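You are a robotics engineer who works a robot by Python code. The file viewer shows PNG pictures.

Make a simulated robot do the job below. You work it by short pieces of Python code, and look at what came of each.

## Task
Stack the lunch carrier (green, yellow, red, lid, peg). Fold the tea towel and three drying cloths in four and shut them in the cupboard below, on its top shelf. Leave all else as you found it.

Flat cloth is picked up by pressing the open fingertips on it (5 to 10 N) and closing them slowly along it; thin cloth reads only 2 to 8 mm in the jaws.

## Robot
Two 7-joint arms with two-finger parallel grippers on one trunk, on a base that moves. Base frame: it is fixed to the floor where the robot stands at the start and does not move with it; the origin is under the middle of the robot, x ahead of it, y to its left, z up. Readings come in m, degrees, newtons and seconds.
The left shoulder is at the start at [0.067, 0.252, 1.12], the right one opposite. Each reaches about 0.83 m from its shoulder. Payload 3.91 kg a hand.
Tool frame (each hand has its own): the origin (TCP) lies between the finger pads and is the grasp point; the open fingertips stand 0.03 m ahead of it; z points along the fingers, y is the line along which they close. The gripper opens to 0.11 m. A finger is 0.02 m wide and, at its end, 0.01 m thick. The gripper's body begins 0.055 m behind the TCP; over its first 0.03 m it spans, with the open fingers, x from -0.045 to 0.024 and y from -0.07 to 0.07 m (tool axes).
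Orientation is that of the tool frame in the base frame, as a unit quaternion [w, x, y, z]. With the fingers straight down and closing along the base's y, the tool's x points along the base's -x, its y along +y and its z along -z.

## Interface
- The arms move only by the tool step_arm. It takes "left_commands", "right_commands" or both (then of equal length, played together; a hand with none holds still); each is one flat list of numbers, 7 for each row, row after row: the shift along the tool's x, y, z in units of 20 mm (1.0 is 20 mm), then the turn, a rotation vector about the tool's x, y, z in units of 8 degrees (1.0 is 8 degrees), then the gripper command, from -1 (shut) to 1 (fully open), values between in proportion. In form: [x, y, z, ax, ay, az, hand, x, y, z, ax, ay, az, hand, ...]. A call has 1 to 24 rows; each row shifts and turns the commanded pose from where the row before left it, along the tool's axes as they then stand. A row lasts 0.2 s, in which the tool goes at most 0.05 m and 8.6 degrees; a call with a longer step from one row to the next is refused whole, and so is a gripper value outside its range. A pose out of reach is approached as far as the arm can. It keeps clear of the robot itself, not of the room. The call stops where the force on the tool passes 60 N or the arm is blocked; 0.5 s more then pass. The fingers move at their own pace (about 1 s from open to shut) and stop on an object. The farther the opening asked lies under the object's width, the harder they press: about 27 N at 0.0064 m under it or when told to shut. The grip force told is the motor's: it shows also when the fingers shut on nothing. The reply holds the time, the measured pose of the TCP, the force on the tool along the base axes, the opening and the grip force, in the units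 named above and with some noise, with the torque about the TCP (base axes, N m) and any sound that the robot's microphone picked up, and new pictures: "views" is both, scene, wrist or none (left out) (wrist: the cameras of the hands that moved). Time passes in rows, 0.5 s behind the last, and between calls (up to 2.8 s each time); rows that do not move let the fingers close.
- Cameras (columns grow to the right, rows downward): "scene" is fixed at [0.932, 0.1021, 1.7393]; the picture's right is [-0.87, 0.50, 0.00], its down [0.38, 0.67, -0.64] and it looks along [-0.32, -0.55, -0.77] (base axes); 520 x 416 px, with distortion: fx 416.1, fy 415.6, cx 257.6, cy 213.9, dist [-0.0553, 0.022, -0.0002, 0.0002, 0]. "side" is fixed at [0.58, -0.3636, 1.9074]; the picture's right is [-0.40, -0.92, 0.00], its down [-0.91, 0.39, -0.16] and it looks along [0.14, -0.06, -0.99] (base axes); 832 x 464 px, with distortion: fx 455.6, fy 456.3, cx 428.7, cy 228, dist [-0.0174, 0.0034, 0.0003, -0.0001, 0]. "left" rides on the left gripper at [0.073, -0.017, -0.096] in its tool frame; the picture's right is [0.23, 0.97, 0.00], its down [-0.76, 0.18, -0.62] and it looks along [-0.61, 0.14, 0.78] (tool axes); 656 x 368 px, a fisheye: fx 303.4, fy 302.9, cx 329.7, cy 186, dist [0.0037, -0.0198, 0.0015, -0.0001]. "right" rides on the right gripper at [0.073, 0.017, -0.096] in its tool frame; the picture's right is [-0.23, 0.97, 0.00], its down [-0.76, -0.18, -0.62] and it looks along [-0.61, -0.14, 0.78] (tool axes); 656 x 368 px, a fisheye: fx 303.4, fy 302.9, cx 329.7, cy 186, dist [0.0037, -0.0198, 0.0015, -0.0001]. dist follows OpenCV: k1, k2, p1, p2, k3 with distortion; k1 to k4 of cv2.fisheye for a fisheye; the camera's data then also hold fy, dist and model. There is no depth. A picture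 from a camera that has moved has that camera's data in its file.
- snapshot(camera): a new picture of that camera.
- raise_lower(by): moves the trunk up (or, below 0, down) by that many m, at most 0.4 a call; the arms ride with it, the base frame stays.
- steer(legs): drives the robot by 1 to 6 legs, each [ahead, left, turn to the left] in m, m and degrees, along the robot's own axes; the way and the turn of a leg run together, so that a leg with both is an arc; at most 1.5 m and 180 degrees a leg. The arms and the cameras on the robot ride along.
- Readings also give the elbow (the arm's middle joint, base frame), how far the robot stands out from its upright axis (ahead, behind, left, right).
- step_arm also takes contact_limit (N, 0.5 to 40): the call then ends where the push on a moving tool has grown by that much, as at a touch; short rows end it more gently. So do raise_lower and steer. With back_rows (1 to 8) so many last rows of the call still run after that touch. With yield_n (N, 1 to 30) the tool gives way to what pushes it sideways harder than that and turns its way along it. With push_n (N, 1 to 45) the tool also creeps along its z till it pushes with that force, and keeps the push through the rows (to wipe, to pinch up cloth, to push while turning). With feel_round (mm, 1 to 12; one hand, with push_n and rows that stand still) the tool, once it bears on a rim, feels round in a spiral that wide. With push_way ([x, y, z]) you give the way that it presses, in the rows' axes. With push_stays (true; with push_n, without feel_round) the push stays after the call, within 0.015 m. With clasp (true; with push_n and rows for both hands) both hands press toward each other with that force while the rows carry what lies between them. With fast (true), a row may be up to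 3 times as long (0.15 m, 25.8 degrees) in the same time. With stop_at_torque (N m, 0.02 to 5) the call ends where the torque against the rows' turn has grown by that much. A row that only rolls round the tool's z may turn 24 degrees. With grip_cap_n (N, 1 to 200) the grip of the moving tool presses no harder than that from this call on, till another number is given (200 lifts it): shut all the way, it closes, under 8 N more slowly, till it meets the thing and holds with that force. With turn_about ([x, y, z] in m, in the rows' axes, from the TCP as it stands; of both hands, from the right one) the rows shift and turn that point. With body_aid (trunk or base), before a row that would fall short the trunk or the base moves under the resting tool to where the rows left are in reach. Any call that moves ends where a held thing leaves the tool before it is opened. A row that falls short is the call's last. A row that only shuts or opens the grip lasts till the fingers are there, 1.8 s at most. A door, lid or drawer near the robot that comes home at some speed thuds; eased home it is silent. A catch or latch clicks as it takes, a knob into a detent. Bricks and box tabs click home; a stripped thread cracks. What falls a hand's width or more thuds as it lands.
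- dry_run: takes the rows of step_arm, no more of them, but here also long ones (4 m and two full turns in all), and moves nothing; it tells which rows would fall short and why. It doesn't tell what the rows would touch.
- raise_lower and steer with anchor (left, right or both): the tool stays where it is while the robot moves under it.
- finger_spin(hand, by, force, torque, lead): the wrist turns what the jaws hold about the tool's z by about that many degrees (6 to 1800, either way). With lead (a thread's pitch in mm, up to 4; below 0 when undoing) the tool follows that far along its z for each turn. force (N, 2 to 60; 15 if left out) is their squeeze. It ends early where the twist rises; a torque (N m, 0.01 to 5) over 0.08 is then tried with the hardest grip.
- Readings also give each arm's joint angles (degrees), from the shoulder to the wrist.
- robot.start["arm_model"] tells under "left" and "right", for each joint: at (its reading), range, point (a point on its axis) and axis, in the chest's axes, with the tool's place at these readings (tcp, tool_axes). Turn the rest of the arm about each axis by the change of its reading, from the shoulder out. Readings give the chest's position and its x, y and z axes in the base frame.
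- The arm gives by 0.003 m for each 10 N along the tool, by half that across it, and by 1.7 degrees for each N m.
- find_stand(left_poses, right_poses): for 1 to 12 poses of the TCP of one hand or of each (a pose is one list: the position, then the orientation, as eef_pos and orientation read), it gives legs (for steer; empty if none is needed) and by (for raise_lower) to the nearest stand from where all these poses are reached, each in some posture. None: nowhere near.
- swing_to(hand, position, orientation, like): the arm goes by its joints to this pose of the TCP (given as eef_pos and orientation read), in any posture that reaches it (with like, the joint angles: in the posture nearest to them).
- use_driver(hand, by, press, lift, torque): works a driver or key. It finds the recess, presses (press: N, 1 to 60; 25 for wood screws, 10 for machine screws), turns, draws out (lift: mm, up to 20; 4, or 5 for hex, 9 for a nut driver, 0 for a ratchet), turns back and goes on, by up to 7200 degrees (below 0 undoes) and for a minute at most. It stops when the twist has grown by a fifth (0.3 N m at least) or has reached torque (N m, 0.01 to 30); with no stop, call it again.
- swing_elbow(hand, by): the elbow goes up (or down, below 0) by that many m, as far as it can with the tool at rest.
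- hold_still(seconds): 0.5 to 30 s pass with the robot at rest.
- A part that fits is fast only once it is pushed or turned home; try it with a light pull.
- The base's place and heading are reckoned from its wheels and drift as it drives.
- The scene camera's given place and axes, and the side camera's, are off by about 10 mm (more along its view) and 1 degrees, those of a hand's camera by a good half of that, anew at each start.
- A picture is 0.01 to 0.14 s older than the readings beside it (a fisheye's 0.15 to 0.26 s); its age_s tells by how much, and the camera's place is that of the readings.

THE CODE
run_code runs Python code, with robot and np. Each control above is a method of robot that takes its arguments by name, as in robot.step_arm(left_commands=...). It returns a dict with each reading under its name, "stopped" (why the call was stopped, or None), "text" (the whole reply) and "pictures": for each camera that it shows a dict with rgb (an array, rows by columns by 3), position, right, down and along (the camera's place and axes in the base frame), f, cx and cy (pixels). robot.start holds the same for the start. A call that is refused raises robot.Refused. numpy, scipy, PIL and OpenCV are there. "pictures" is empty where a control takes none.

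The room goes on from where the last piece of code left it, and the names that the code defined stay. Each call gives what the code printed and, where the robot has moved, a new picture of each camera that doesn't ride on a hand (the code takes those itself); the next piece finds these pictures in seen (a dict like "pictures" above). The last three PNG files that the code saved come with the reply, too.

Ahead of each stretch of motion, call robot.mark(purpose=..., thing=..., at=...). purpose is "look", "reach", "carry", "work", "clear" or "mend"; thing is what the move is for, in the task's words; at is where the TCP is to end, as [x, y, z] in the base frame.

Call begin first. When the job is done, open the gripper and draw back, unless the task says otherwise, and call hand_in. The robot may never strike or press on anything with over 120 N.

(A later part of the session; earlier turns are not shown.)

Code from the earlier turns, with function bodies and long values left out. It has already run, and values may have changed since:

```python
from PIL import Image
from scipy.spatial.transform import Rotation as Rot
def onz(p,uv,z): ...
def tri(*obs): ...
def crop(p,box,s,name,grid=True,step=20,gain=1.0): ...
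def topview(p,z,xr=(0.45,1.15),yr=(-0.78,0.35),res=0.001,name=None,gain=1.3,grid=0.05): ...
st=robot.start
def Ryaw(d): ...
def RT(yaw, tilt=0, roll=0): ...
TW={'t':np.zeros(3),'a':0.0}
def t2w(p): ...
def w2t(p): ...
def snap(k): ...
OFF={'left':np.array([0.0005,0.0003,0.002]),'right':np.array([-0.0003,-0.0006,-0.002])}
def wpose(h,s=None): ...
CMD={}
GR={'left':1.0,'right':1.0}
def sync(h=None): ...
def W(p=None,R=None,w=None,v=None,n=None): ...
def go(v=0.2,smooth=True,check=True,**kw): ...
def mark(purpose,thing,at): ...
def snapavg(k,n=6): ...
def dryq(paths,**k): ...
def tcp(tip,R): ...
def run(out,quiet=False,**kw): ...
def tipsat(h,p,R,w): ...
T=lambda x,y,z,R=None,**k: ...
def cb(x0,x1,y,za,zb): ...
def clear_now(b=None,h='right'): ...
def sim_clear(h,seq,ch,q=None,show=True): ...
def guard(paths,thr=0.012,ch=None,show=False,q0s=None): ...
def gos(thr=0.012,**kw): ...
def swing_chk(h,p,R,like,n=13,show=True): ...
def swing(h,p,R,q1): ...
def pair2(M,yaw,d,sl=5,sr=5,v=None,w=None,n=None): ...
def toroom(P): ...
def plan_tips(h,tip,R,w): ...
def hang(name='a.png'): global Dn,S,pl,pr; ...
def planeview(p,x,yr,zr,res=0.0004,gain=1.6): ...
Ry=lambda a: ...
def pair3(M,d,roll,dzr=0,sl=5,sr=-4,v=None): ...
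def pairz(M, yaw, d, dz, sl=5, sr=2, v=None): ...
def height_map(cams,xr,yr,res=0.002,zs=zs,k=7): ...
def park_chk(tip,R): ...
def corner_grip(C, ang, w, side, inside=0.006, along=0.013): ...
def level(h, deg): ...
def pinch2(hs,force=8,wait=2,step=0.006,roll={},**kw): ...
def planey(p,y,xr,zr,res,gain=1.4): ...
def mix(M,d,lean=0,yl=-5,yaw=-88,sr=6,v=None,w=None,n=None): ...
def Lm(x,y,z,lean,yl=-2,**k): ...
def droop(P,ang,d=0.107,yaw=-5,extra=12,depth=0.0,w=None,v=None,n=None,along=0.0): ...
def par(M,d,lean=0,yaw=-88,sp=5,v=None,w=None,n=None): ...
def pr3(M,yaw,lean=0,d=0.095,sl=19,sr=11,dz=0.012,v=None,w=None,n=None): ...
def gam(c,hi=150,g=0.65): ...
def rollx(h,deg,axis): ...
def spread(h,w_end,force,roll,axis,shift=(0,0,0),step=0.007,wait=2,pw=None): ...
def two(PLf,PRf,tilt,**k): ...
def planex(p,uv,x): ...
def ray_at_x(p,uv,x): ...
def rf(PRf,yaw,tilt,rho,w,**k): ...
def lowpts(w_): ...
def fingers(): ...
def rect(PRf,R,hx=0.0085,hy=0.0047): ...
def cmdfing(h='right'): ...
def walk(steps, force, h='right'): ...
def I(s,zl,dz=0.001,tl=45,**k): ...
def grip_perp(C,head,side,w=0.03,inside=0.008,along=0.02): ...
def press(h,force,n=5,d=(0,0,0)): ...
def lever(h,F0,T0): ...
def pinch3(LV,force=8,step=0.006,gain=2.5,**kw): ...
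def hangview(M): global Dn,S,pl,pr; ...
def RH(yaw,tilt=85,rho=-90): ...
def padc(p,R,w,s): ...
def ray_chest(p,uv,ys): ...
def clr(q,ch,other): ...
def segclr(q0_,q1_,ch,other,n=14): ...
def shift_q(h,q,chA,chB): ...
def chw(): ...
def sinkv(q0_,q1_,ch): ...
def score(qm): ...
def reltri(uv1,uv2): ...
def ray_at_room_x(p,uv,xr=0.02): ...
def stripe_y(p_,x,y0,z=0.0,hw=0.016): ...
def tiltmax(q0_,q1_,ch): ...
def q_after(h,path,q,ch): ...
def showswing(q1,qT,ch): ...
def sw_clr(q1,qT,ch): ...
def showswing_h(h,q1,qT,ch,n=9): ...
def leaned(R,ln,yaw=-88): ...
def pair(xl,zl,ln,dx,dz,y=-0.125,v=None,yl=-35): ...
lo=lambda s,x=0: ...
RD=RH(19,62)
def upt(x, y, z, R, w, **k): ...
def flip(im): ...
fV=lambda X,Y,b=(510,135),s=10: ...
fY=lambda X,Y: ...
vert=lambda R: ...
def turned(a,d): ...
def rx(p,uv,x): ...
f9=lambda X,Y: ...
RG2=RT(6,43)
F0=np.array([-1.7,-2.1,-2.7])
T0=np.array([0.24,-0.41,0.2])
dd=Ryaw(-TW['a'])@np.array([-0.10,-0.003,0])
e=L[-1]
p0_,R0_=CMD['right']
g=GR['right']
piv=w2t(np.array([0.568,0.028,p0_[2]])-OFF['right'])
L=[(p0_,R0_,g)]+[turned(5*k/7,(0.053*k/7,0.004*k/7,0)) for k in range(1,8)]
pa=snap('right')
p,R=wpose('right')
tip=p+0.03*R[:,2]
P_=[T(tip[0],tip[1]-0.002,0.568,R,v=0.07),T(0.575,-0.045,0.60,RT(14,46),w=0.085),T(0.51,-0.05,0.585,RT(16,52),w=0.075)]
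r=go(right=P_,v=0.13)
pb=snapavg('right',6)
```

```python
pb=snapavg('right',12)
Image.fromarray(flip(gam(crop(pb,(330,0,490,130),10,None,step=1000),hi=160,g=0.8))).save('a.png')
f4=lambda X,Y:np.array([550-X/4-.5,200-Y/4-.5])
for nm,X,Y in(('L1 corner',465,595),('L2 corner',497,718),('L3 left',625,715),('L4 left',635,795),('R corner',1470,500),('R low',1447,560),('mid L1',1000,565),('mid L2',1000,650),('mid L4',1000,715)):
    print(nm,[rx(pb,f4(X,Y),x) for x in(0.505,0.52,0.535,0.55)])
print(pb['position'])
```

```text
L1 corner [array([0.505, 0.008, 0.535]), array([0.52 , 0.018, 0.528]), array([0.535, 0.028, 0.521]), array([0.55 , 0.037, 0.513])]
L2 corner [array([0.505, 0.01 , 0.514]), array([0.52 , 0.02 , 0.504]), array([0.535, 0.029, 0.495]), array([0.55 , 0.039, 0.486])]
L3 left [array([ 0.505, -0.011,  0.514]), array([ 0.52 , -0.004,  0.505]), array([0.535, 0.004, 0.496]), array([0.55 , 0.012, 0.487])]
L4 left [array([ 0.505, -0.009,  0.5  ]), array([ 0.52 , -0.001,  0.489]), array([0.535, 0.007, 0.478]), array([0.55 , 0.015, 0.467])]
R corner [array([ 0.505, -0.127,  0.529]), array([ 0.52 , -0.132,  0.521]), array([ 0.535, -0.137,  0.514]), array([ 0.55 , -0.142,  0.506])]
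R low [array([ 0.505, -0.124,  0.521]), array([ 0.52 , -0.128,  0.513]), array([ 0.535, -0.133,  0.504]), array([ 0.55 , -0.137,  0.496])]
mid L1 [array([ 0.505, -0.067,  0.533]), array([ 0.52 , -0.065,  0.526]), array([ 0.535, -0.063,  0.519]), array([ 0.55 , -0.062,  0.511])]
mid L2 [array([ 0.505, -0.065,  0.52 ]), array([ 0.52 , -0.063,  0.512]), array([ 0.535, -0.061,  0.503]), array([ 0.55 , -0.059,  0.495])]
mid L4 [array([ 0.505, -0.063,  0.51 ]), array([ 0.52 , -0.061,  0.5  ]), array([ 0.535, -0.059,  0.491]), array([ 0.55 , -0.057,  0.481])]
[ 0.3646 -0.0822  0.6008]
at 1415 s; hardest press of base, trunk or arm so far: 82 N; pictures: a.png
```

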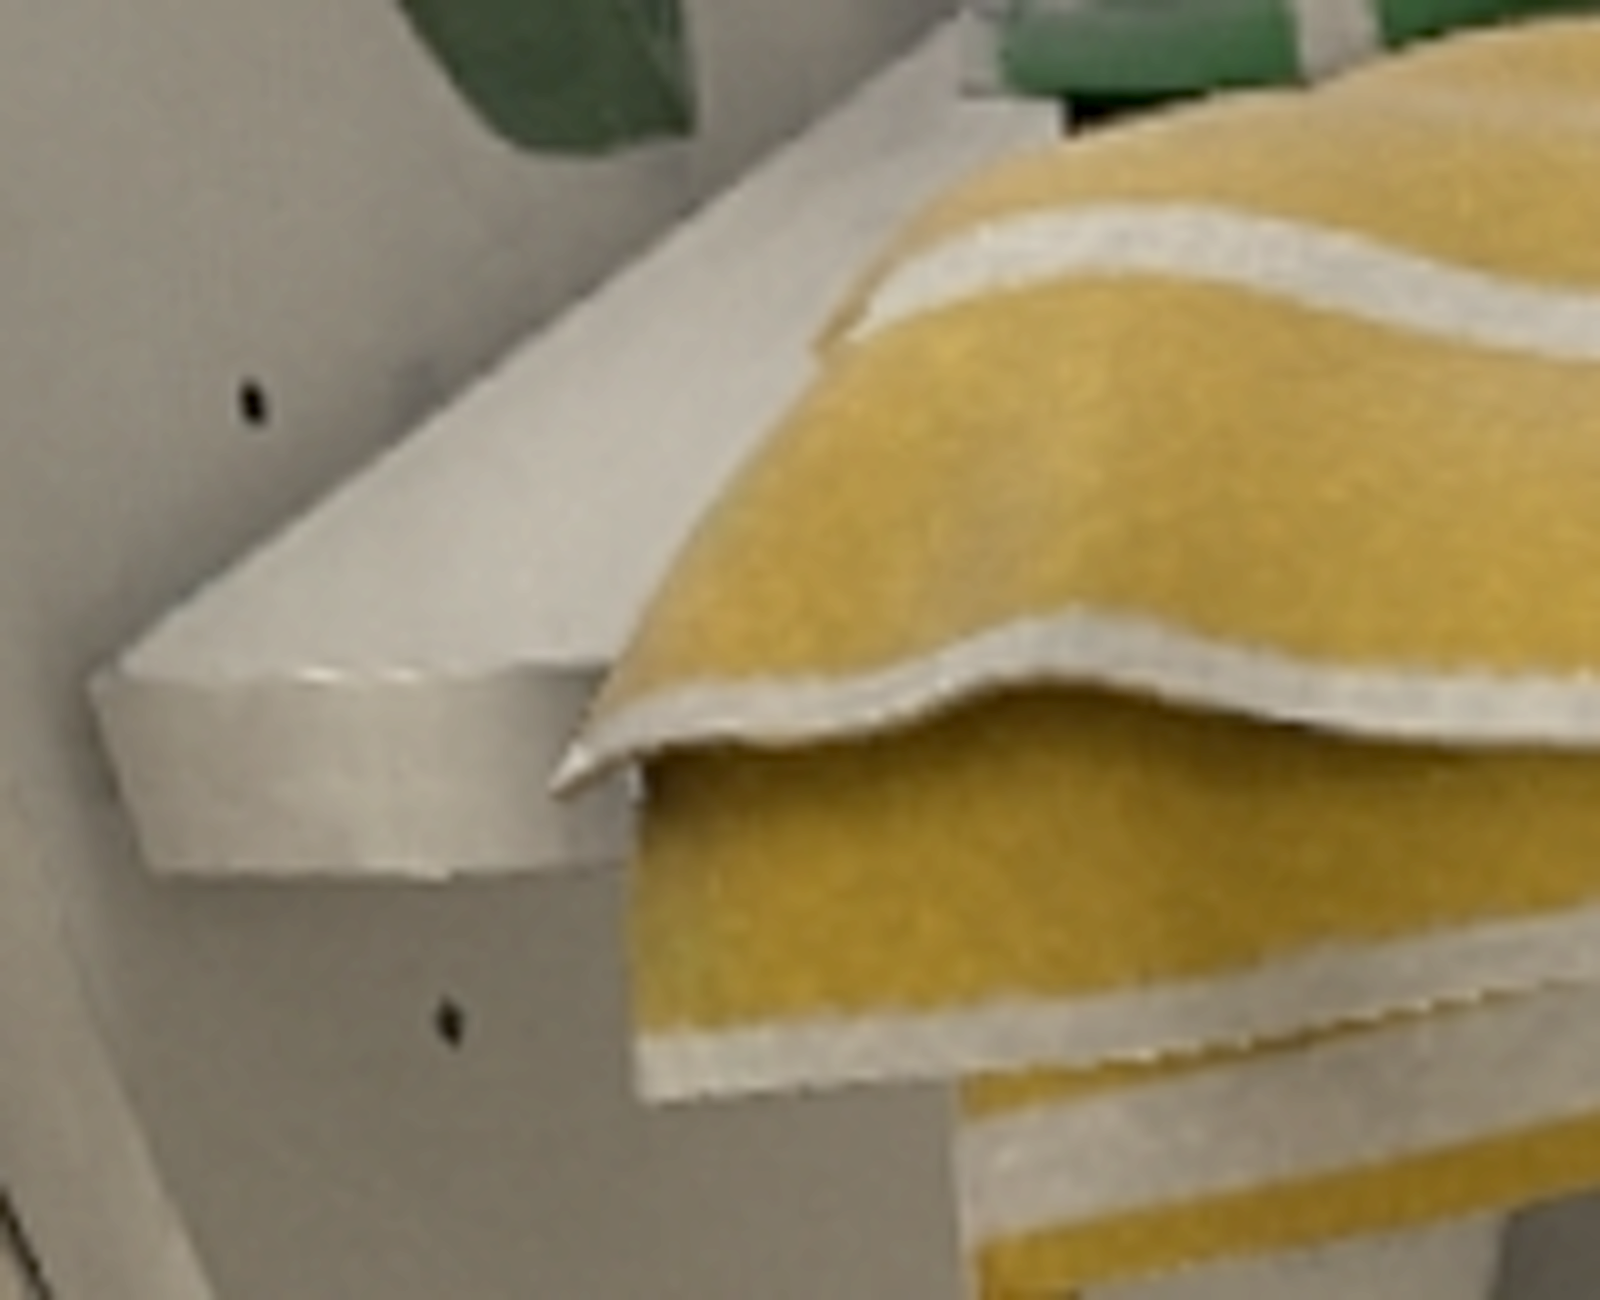

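```python
RE=RH(19,68)
Rm=Rot.from_matrix([wpose('right')[1],RE]).mean().as_matrix()
P_=[T(0.488,-0.052,0.55,Rm,w=0.09),upt(0.515,-0.04,0.565,RE,0.105),upt(0.58,-0.025,0.562,RE,0.105,v=0.1)]
Px=[upt(0.58,-0.025,0.532,RE,0.105),upt(0.60,-0.025,0.532,RE,0.105),T(0.545,0.0,0.54,RH(19,80),w=0.05),T(0.545,0.0,0.575,RH(19,80),w=0.05)]
print(guard({'right':P_+Px},0.012,ch=chw(),show=True)); print(dryq({'right':P_+Px}))
mark('mend','yellow drying cloth (hems curled under)',Px[0]['p'])
r=go(right=P_,v=0.15); assert not r['stopped']
pc=snapavg('right',6)
Image.fromarray(np.rot90(gam(crop(pc,(150,0,520,290),4,None,step=1000),hi=200,g=0.75),-1).copy()).save('a.png')
```

```text
right 0 [ 0.463 -0.058  0.565] min 0.063 door13 [ 49   6 -73  86 -43 -65  34] elbow [ 0.23 -0.39  0.71] err 0.000
   right 1 [ 0.47  -0.055  0.528] min 0.079 door13 [ 57   7 -87  75 -50 -61  11] elbow [ 0.27 -0.39  0.73] err 0.000
   right 2 [ 0.535 -0.04   0.525] min 0.071 shelf13 [ 63   2 -85  62 -47 -53  14] elbow [ 0.29 -0.36  0.74] err 0.000
   right 3 [ 0.535 -0.04   0.495] min 0.056 shelf14 [ 62  -2 -86  52 -52 -50  22] elbow [ 0.29 -0.34  0.74] err 0.000
   right 4 [ 0.555 -0.04   0.495] min 0.040 shelf14 [ 64  -3 -86  47 -52 -47  24] elbow [ 0.29 -0.33  0.75] err 0.000
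   right 5 [ 0.517 -0.01   0.545] min 0.056 door14 [ 62  -4 -89  55 -62 -60  26] elbow [ 0.28 -0.33  0.74] err 0.000
   right 6 [ 0.517 -0.01   0.58 ] min 0.056 door14 [ 62   0 -87  66 -59 -62  17] elbow [ 0.29 -0.35  0.74] err 0.000
(np.float64(0.03974992296127242), 'right4shelf14')
every row is in reach
right pos [ 0.5346 -0.0423  0.5198] z [ 0.87  0.3  -0.38] y [-0.36 -0.12 -0.92] w 0.1056 gf 0.1 F [-2.1, -1.4, -3.6] T [0.22, -0.52, 0.1] q [ 62   2 -84  62 -48 -53  14] elbow [0.2879, -0.3399, 0.7409]
  > right joints allow a turn about the tool's z of: [170.0, -220.0]
  > hardest press of base, trunk or arm so far: 82 N
  > stops so far: 2
at 1420 s; hardest press of base, trunk or arm so far: 82 N; pictures: scene, side, a.png
```

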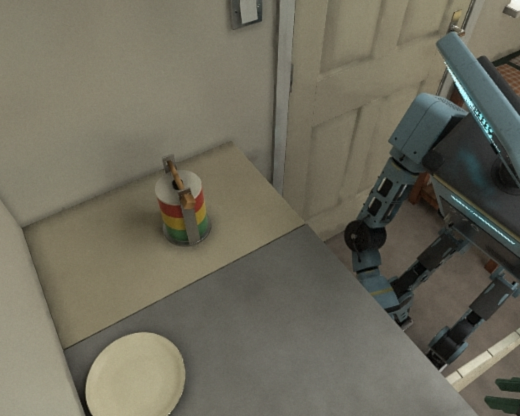

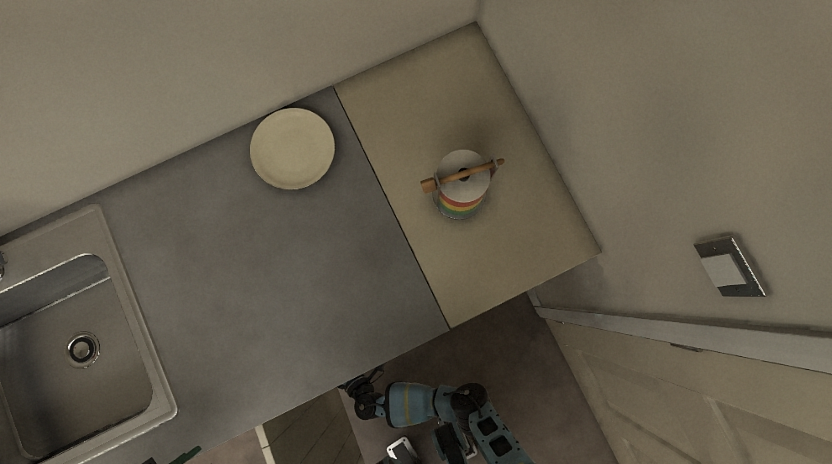

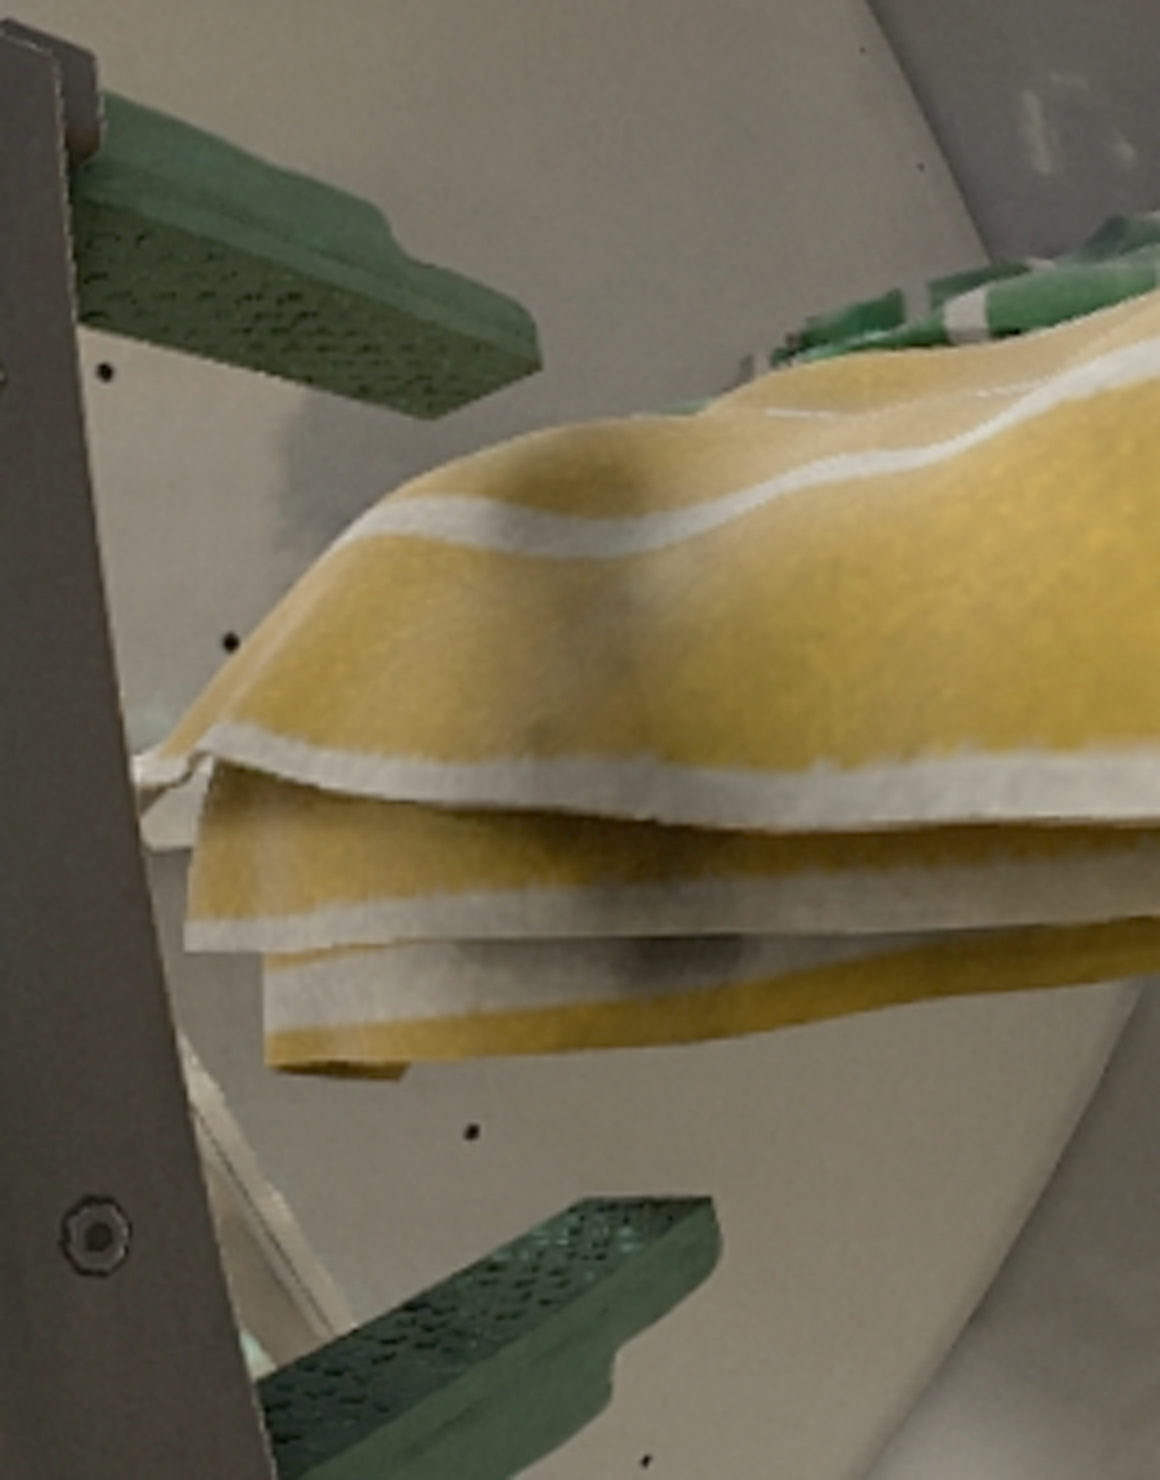

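```python
fr=lambda X,Y:np.array([150+Y/4-.5,(1160-X)/4-.5])
for nm,a,b in(('L2 corner',(187,948),(497,718)),('L4 crease',(268,1065),(635,797)),('L3 stripe',(265,965),(625,725)),('L1 peak',(212,742),(665,540)),('L1 corner',(138,805),(465,595))):
    X,e=tri((pc,fr(*a)),(pb,f4(*b))); print(nm,X.round(3),e)
print('tucked corner',[rx(pc,fr(403,1078),x) for x in(0.535,0.545,0.555,0.565)])
```

```text
L2 corner [0.525 0.023 0.501] [0.0001, 0.0001]
L4 crease [ 0.519 -0.001  0.488] [0.0005, 0.0005]
L3 stripe [ 0.526 -0.     0.5  ] [0.0, 0.0]
L1 peak [ 0.527 -0.015  0.532] [0.0007, 0.0007]
L1 corner [0.528 0.023 0.524] [0.0001, 0.0001]
tucked corner [array([ 0.535, -0.003,  0.475]), array([0.545, 0.019, 0.464]), array([0.555, 0.04 , 0.454]), array([0.565, 0.061, 0.443])]
at 1420 s; hardest press of base, trunk or arm so far: 82 N; pictures: none, as the robot has not moved
```

```python
RK=RH(19,82); RKr=Rot.from_rotvec(np.radians(24)*np.array([1.,0.05,0])).as_matrix()@RH(19,78)
P_=[T(0.546,-0.033,0.521,RK,w=0.088),T(0.546,-0.033,0.526,RK,w=0.062,n=3),T(0.537,-0.035,0.535,RK,w=0.008,n=6),T(0.537,-0.035,0.535,RK,w=0.0,n=2)]
PL_=[T(0.545,-0.026,0.578,RKr,v=0.06)]
print(guard({'right':P_+PL_},0.012,ch=chw(),show=True)); print(dryq({'right':P_+PL_}))
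mark('mend','yellow drying cloth (hems curled under)',P_[-1]['p'])
r=go(right=P_,v=0.08,smooth=False); assert not r['stopped']
pa=snap('right')
if st['right_gripper_width']>0.0015:
    mark('mend','yellow drying cloth (hems curled under)',PL_[-1]['p'])
    r=go(right=PL_,v=0.08)
pc=snapavg('right',6)
Image.fromarray(np.hstack([np.rot90(gam(crop(p_,(220,0,520,270),3.5,None,step=1000),hi=200,g=0.75),-1) for p_ in (pa,pc)])).save('a.png')
```

```text
right 0 [ 0.518 -0.043  0.525] min 0.079 shelf13 [ 60  -1 -89  53 -69 -60  32] elbow [ 0.27 -0.34  0.74] err 0.000
   right 1 [ 0.518 -0.043  0.53 ] min 0.084 shelf13 [ 60   0 -89  55 -68 -60  31] elbow [ 0.28 -0.35  0.73] err 0.000
   right 2 [ 0.509 -0.045  0.539] min 0.089 shelf13 [ 59   2 -88  60 -67 -61  28] elbow [ 0.27 -0.36  0.73] err 0.000
   right 3 [ 0.509 -0.045  0.539] min 0.091 door14 [ 59   2 -88  60 -67 -61  28] elbow [ 0.27 -0.36  0.73] err 0.000
   right 4 [ 0.517 -0.037  0.58 ] min 0.077 door13 [ 60   5 -86  68 -69 -59  46] elbow [ 0.28 -0.38  0.74] err 0.000
(np.float64(0.0771629220364636), 'right4door13')
every row is in reach
right pos [ 0.5086 -0.0461  0.5351] z [ 0.94  0.32 -0.15] y [-0.14 -0.05 -0.99] w 0.0053 gf 19.9 F [-2.1, -1.2, -3.5] T [0.17, -0.47, 0.07] q [ 60   2 -90  60 -66 -62  28] elbow [0.274, -0.3401, 0.7341]
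  > left_mean force: [0.25, -1.1, -0.1]
  > right_mean force: [-1.96, -1.23, -3.65]
  > right joints allow a turn about the tool's z of: [140.0, -220.0]
  > hardest press of base, trunk or arm so far: 82 N
  > stops so far: 2
right pos [ 0.5174 -0.0386  0.5764] z [ 0.92  0.38 -0.09] y [-0.22  0.33 -0.92] w 0.0053 gf 19.4 F [-2.0, -1.3, -3.8] T [0.17, -0.46, 0.08] q [ 61   5 -86  68 -69 -59  46] elbow [0.281, -0.3591, 0.736]
  > right joints allow a turn about the tool's z of: [130.0, -240.0]
  > hardest press of base, trunk or arm so far: 82 N
  > stops so far: 2
at 1424 s; hardest press of base, trunk or arm so far: 82 N; pictures: scene, side, a.png
```

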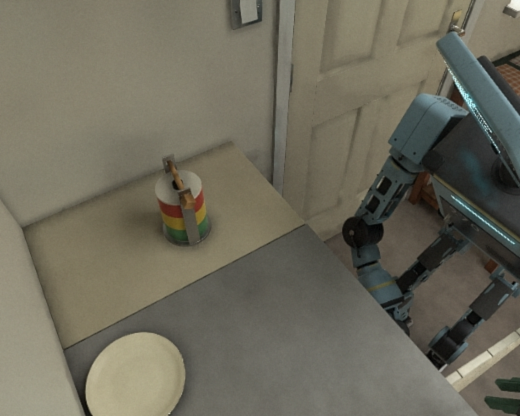

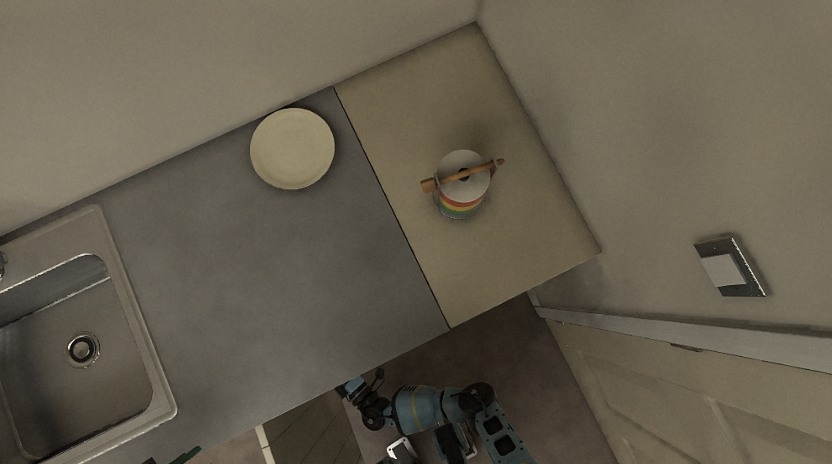

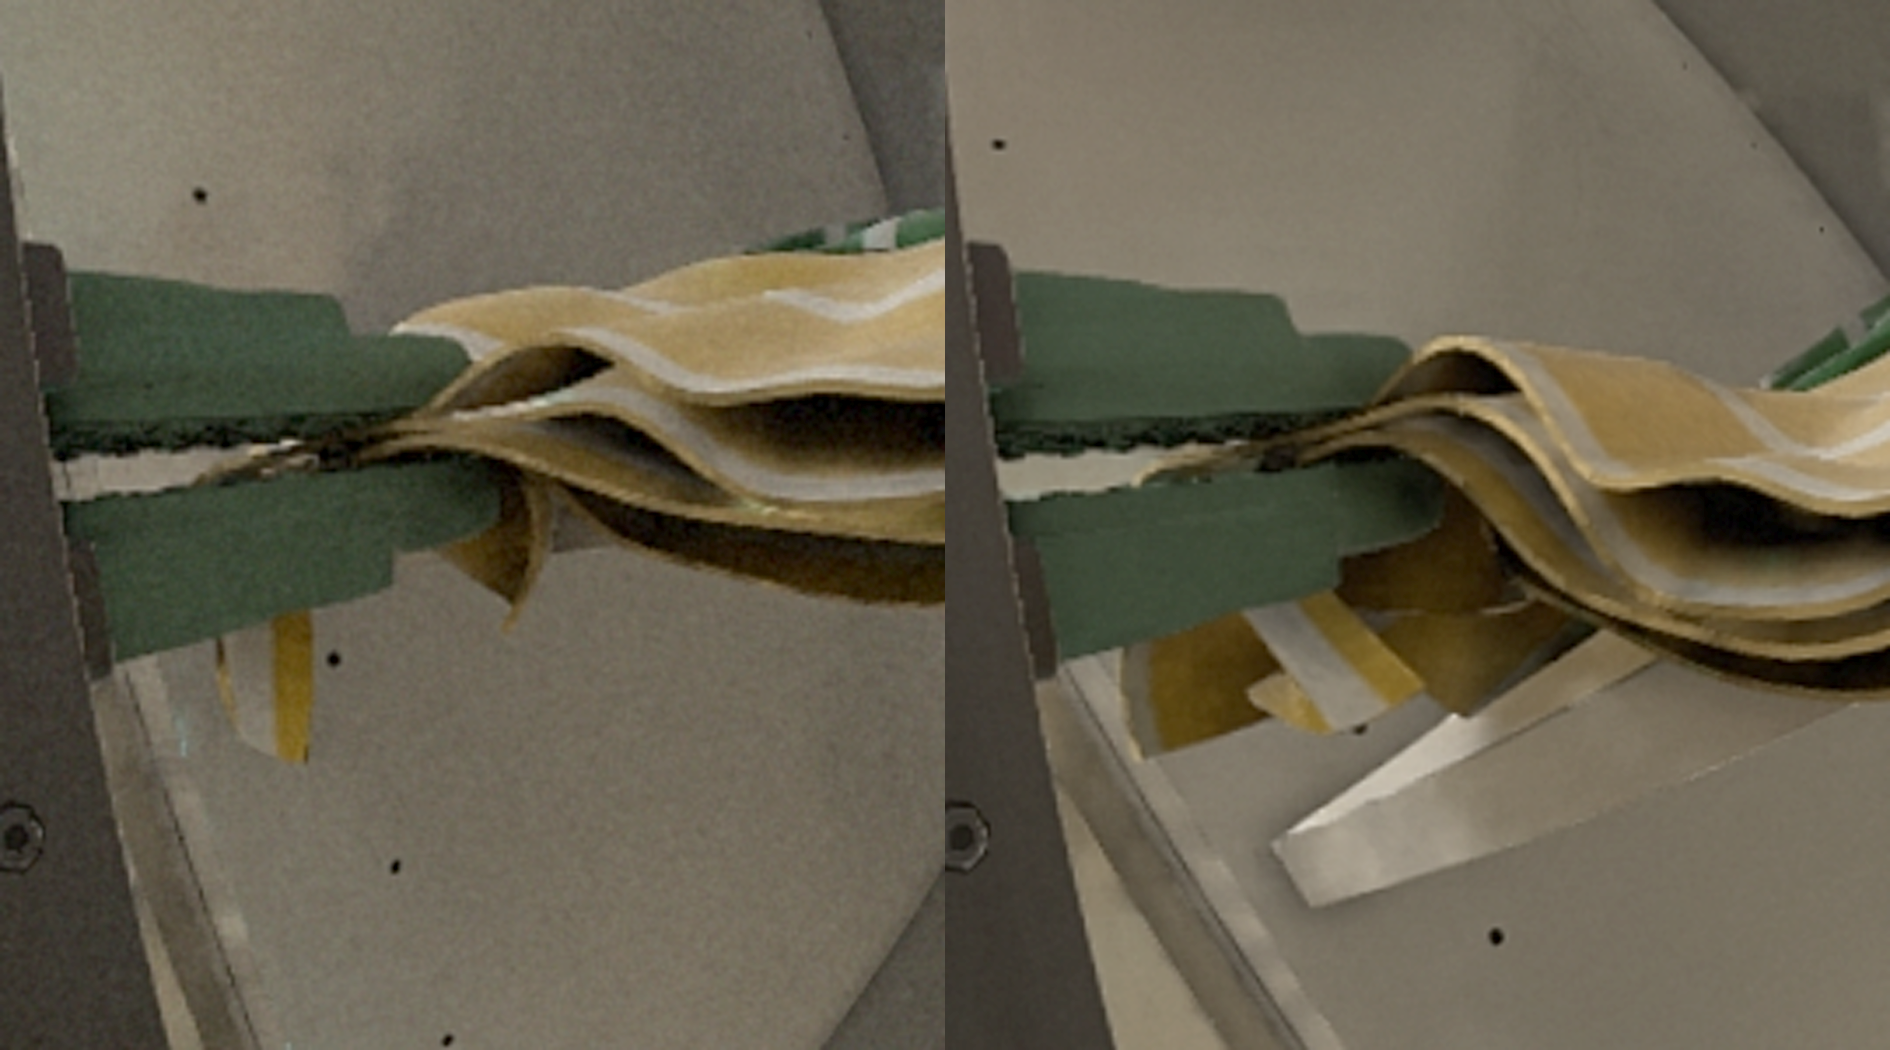

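```python
pc=snapavg('right',16)
Image.fromarray(np.rot90(gam(crop(pc,(320,0,490,250),7.5,None,step=1000),hi=170,g=0.6),-1).copy()).save('a.png')
print(pc['position'])
```

```text
[ 0.4475 -0.1381  0.5449]
at 1424 s; hardest press of base, trunk or arm so far: 82 N; pictures: a.png
```

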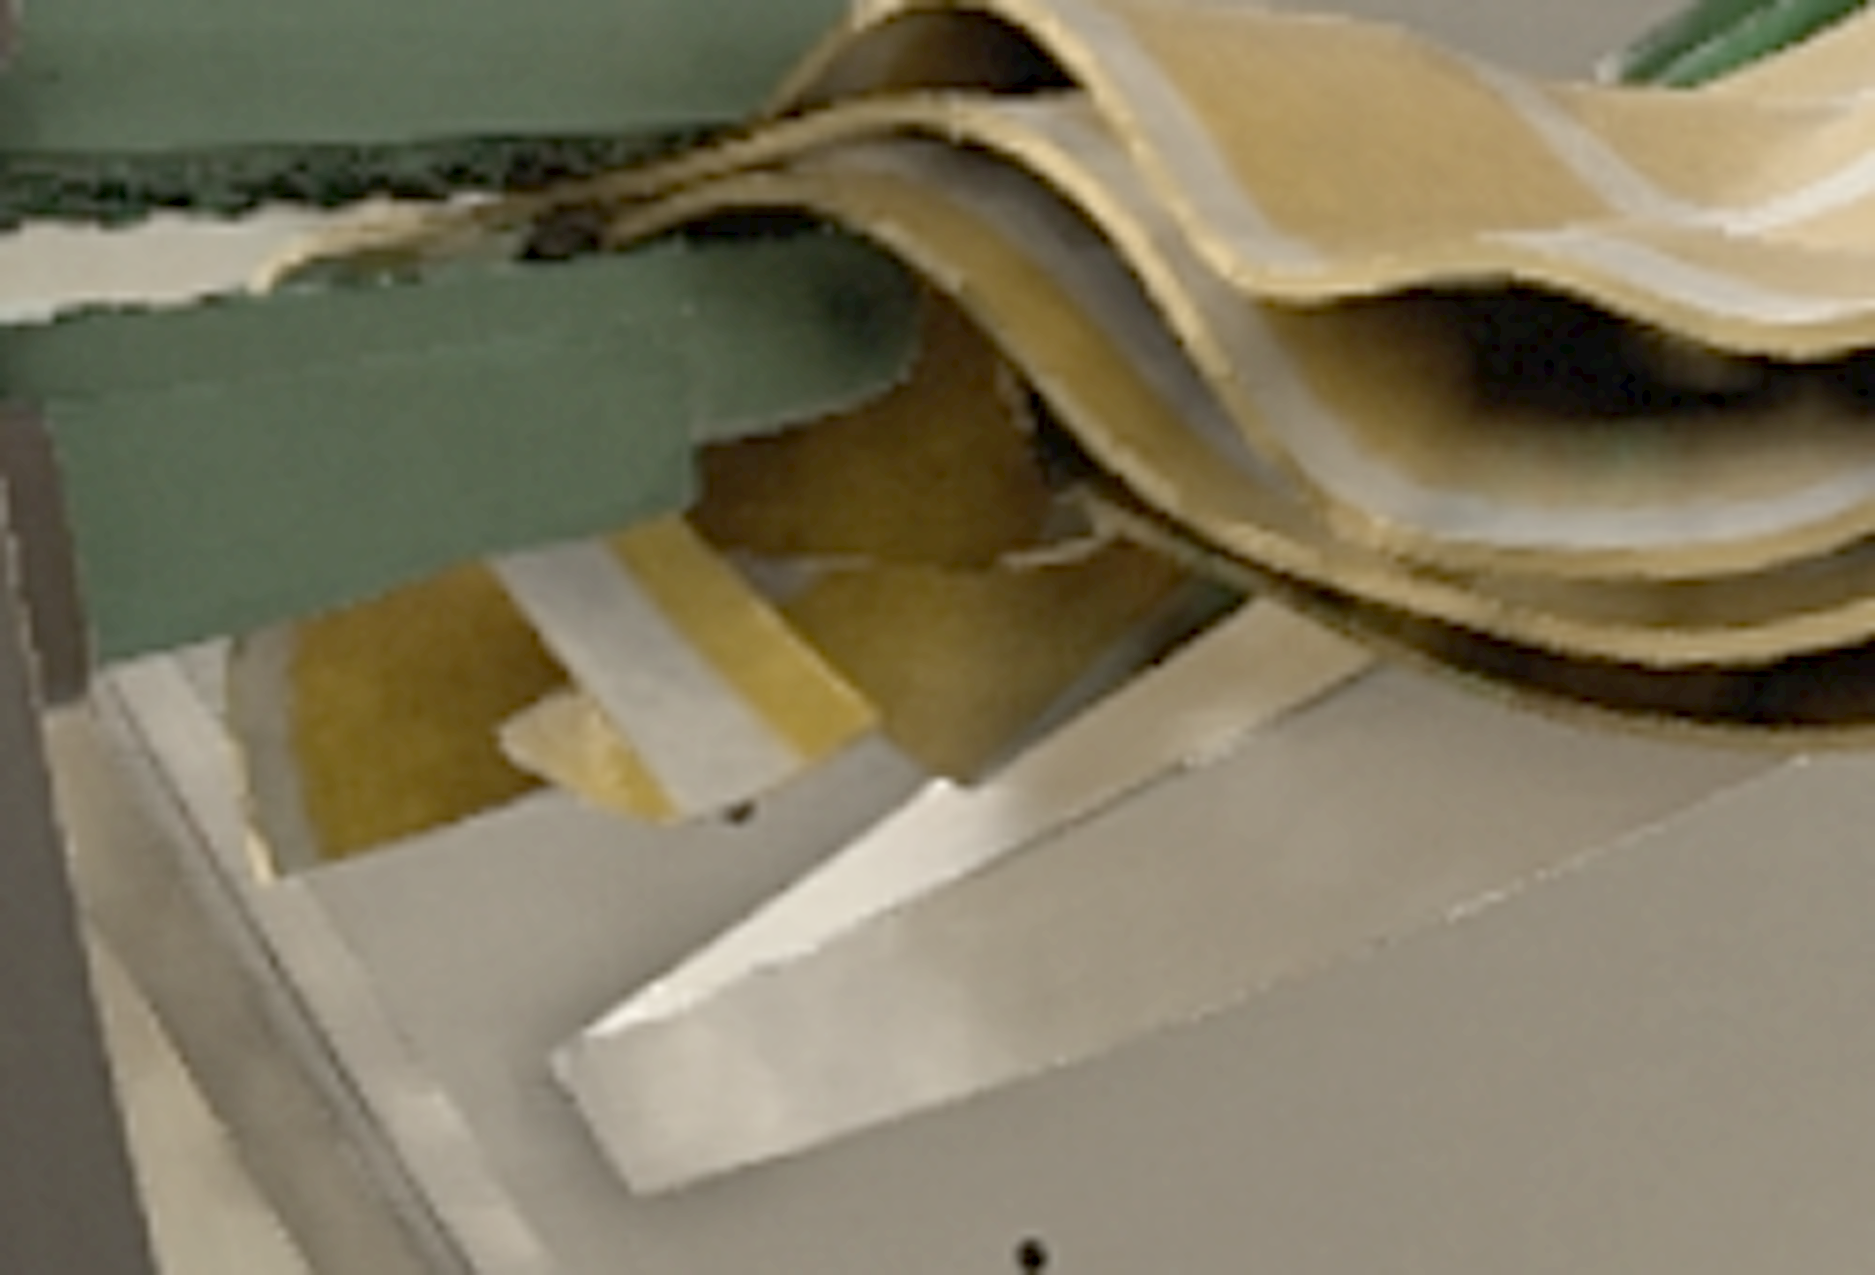

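```python
f75=lambda X,Y:np.array([320+Y/7.5-.5,(250*7.5-X)/7.5-.5])
for nm,X,Y in(('shelf corner',585,1035),('edge',980,850),('edge2',1370,660),('hem foot',965,785),('hem foot2',1240,590)):
    print(nm,onz(pc,f75(X,Y),0.523).round(3),[rx(pc,f75(X,Y),x) for x in(0.552,0.57)])
for nm,X,Y in(('flap corner',880,715),('flap point',500,730),('top corner',265,880),('L4 hem',1000,560)):
    print(nm,[rx(pc,f75(X,Y),x) for x in(0.51,0.525,0.54,0.555)])
```

```text
shelf corner [0.57  0.121 0.523] [array([0.552, 0.083, 0.526]), array([0.57 , 0.121, 0.523])]
edge [0.576 0.038 0.523] [array([0.552, 0.006, 0.527]), array([0.57 , 0.031, 0.524])]
edge2 [ 0.572 -0.02   0.523] [array([ 0.552, -0.039,  0.527]), array([ 0.57 , -0.022,  0.523])]
hem foot [0.627 0.104 0.523] [array([0.552, 0.003, 0.532]), array([0.57 , 0.027, 0.53 ])]
hem foot2 [0.671 0.086 0.523] [array([ 0.552, -0.033,  0.535]), array([ 0.57 , -0.015,  0.533])]
flap corner [array([ 0.51 , -0.051,  0.542]), array([ 0.525, -0.03 ,  0.541]), array([ 0.54 , -0.01 ,  0.541]), array([0.555, 0.011, 0.54 ])]
flap point [array([ 0.51 , -0.018,  0.553]), array([0.525, 0.01 , 0.554]), array([0.54 , 0.039, 0.556]), array([0.555, 0.068, 0.558])]
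top corner [array([0.51 , 0.028, 0.554]), array([0.525, 0.068, 0.557]), array([0.54 , 0.108, 0.559]), array([0.555, 0.148, 0.561])]
L4 hem [array([ 0.51 , -0.064,  0.545]), array([ 0.525, -0.047,  0.545]), array([ 0.54 , -0.029,  0.545]), array([ 0.555, -0.012,  0.545])]
at 1424 s; hardest press of base, trunk or arm so far: 82 N; pictures: none, as the robot has not moved
```

```python
RKm=Rot.from_rotvec(np.radians(12)*np.array([1.,0.05,0])).as_matrix()@RH(19,73)
P_=[T(0.543,-0.030,0.555,RKm,v=0.05),T(0.537,-0.035,0.539,RH(19,66),v=0.05)]
PK=[upt(0.544,-0.033,0.547,RD,0.03,n=3),upt(0.562,-0.032,0.548,RD,0.085,n=5),upt(0.580,-0.034,0.545,RD,0.10,n=2)]
print(guard({'right':P_+PK},0.012,ch=chw()))
mark('mend','yellow drying cloth (hems curled under)',P_[-1]['p'])
r=go(right=P_,v=0.08); assert not r['stopped']
pa=snap('right')
r=go(right=PK,v=0.06,smooth=False); assert not r['stopped']
pc=snapavg('right',6)
Image.fromarray(np.hstack([np.rot90(gam(crop(p_,(170,0,470,270),3.5,None,step=1000),hi=200,g=0.75),-1) for p_ in (pa,pc)])).save('a.png')
```

```text
(np.float64(0.06889885840828588), 'right4shelf14')
right pos [ 0.5107 -0.0448  0.5465] z [ 0.86  0.29 -0.41] y [-0.39 -0.14 -0.91] w 0.0052 gf 19.6 F [-2.3, -1.8, -3.7] T [0.3, -0.61, 0.11] q [ 63   6 -86  74 -41 -60   6] elbow [0.2921, -0.363, 0.7409]
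  > right joints allow a turn about the tool's z of: [190.0, -220.0]
  > hardest press of base, trunk or arm so far: 82 N
  > stops so far: 2
right pos [ 0.5323 -0.0516  0.5107] z [ 0.83  0.28 -0.47] y [-0.45 -0.16 -0.88] w 0.1 gf 0.0 F [-2.2, -1.5, -2.7] T [0.21, -0.43, 0.11] q [ 64   4 -86  65 -38 -53   8] elbow [0.2979, -0.35, 0.745]
  > right joints allow a turn about the tool's z of: [180.0, -220.0]
  > hardest press of base, trunk or arm so far: 82 N
  > stops so far: 2
at 1428 s; hardest press of base, trunk or arm so far: 82 N; pictures: scene, side, a.png
```

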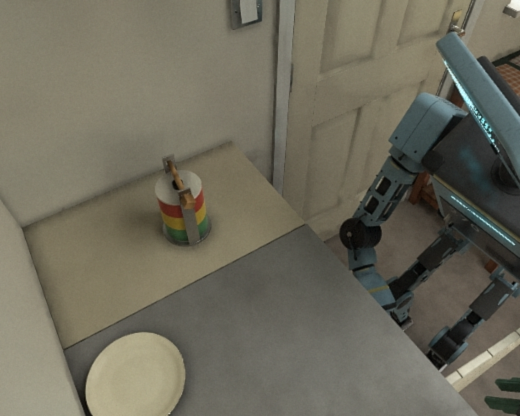

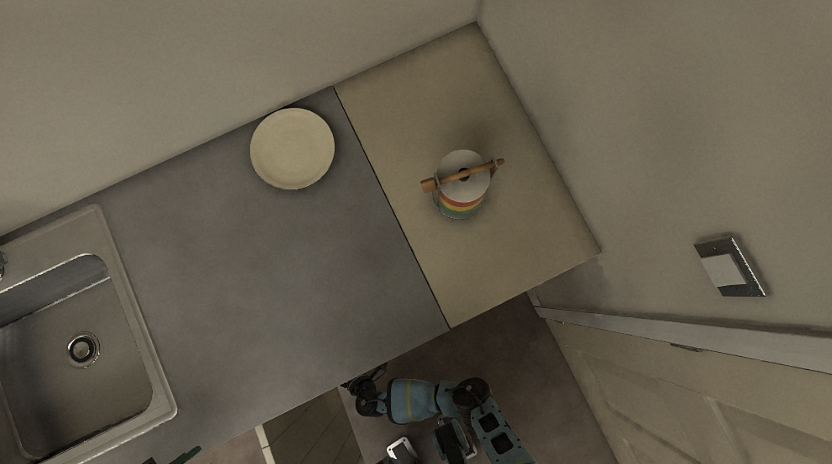

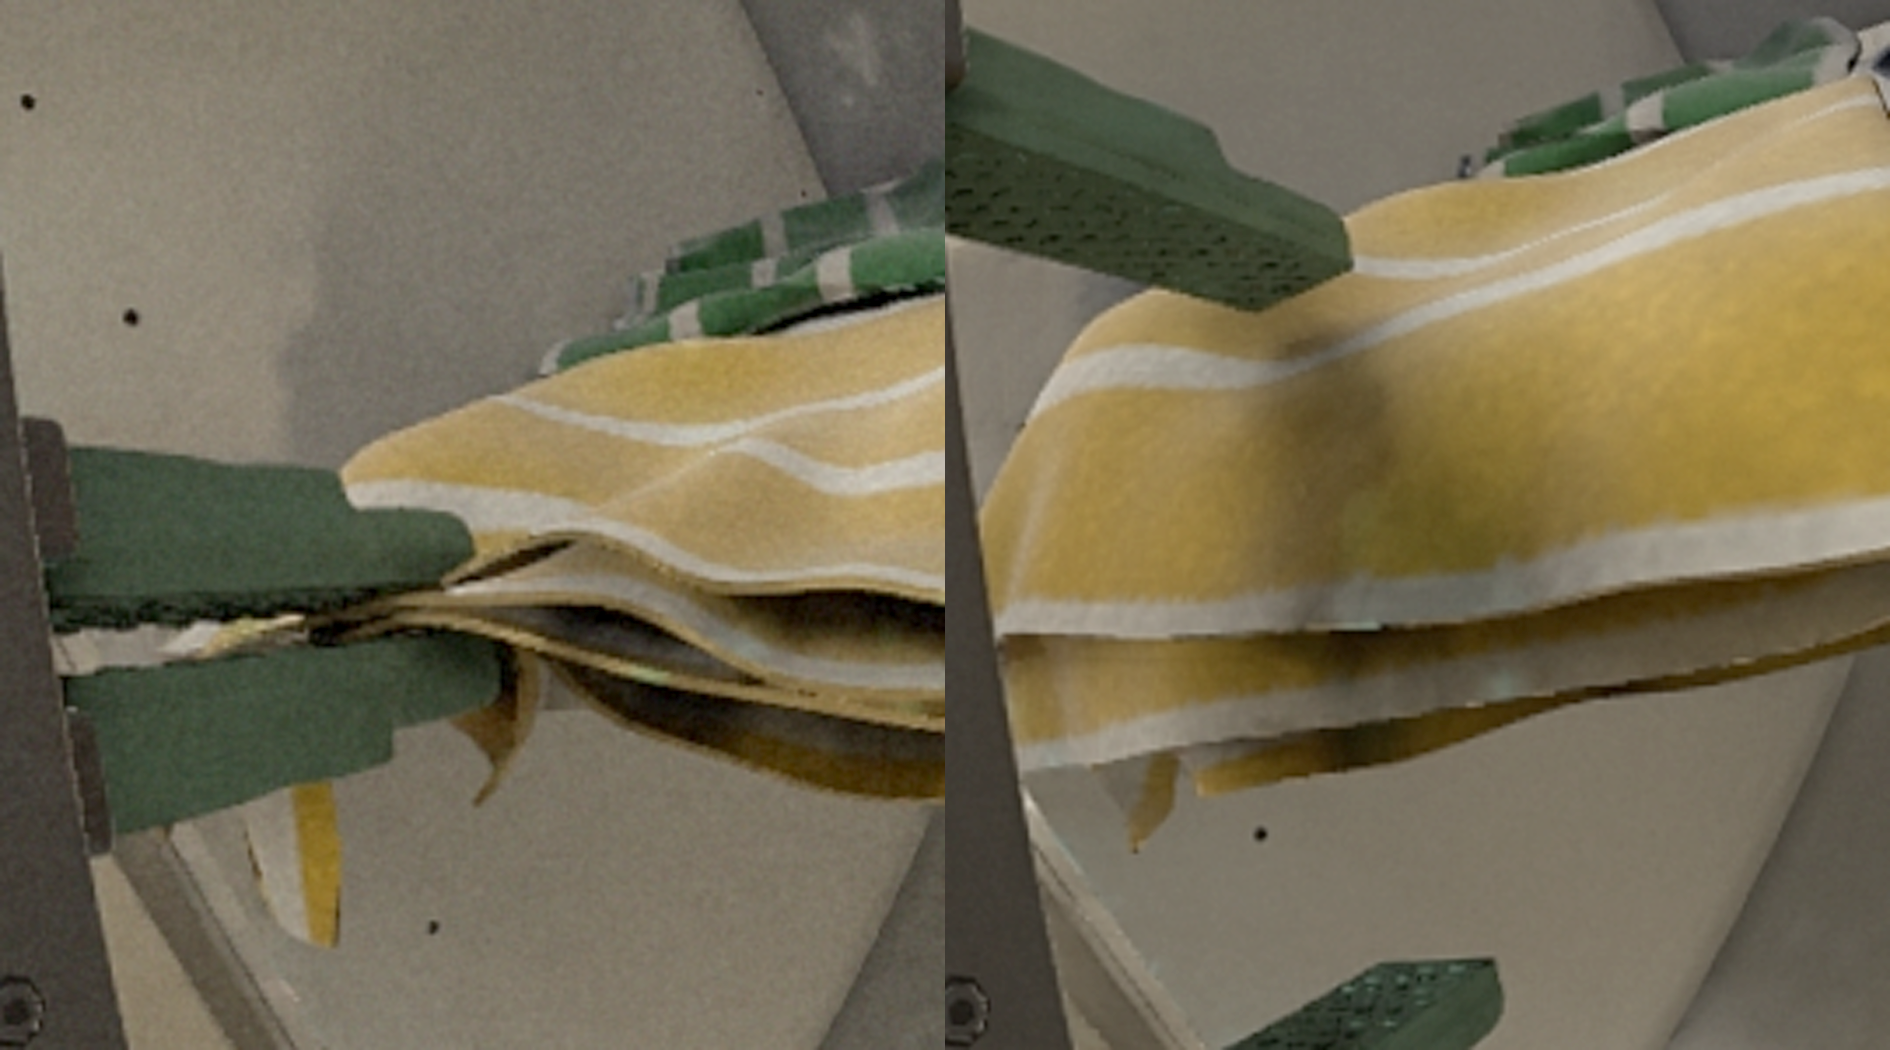

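```python
mark('mend','yellow drying cloth (hems curled under)',upt(0.615,-0.05,0.532,RD,0.10)['p'])
r=go(right=[upt(0.580,-0.05,0.536,RD,0.10)],v=0.05); assert not r['stopped']
p,R=CMD['right']; g=GR['right']; dd=Ryaw(-TW['a'])@np.array([0.038,0.0,0])
L=[(p,R,g)]*4+[(p+dd*k/6,R,g) for k in range(1,7)]
r=run({'right':L},push_n=1,push_way=vert(R))
pa=snap('right'); sync()
RG=RT(14,46); Rm=Rot.from_matrix([RD,RG]).mean().as_matrix()
P_=[upt(0.617,-0.05,0.558,RD,0.108,n=2),upt(0.555,-0.055,0.572,RD,0.10,v=0.1),T(0.50,-0.065,0.575,Rm,w=0.08),T(0.52,-0.07,0.605,RG,w=0.062)]
print(guard({'right':P_},0.012,ch=chw()))
r=go(right=P_,v=0.15); assert not r['stopped']
pb=snapavg('right',8)
Image.fromarray(flip(gam(crop(pb,(150,0,550,170),4,None,step=1000),hi=220,g=0.85))).save('a.png')
topview(pb,0.53,(0.50,0.76),(-0.20,0.09),0.0003,'b.png',gain=1.3);
```

```text
right pos [ 0.5323 -0.0676  0.5019] z [ 0.83  0.28 -0.47] y [-0.45 -0.16 -0.88] w 0.1001 gf 0.0 F [-2.1, -1.4, -3.6] T [0.24, -0.54, 0.09] q [ 64   6 -86  65 -39 -52  10] elbow [0.2962, -0.3619, 0.743]
  > right joints allow a turn about the tool's z of: [190.0, -220.0]
  > hardest press of base, trunk or arm so far: 82 N
  > stops so far: 2
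right pos [ 0.5696 -0.0676  0.4988] z [ 0.84  0.29 -0.47] y [-0.44 -0.15 -0.89] w 0.1007 gf 1.7 F [-3.8, -1.8, 1.3] T [0.33, -0.8, 0.13] q [ 66   4 -84  57 -40 -46  12] elbow [0.3071, -0.3451, 0.7521]
  > right joints allow a turn about the tool's z of: [190.0, -220.0]
  > hardest press of base, trunk or arm so far: 82 N
  > stops so far: 2
(np.float64(0.03897568747224155), 'right0shelf13')
right pos [ 0.5018 -0.0754  0.625 ] z [ 0.69  0.17 -0.7 ] y [-0.24  0.97  0.  ] w 0.0622 gf 0.0 F [-1.9, -1.8, -3.0] T [0.24, -0.46, 0.13] q [ 45   1 -51  99 -23 -73  47] elbow [0.211, -0.3502, 0.7089]
  > right joints allow a turn about the tool's z of: [40.0, -310.0]
  > hardest press of base, trunk or arm so far: 82 N
  > stops so far: 2
at 1437 s; hardest press of base, trunk or arm so far: 82 N; pictures: scene, side, a.png, b.png
```

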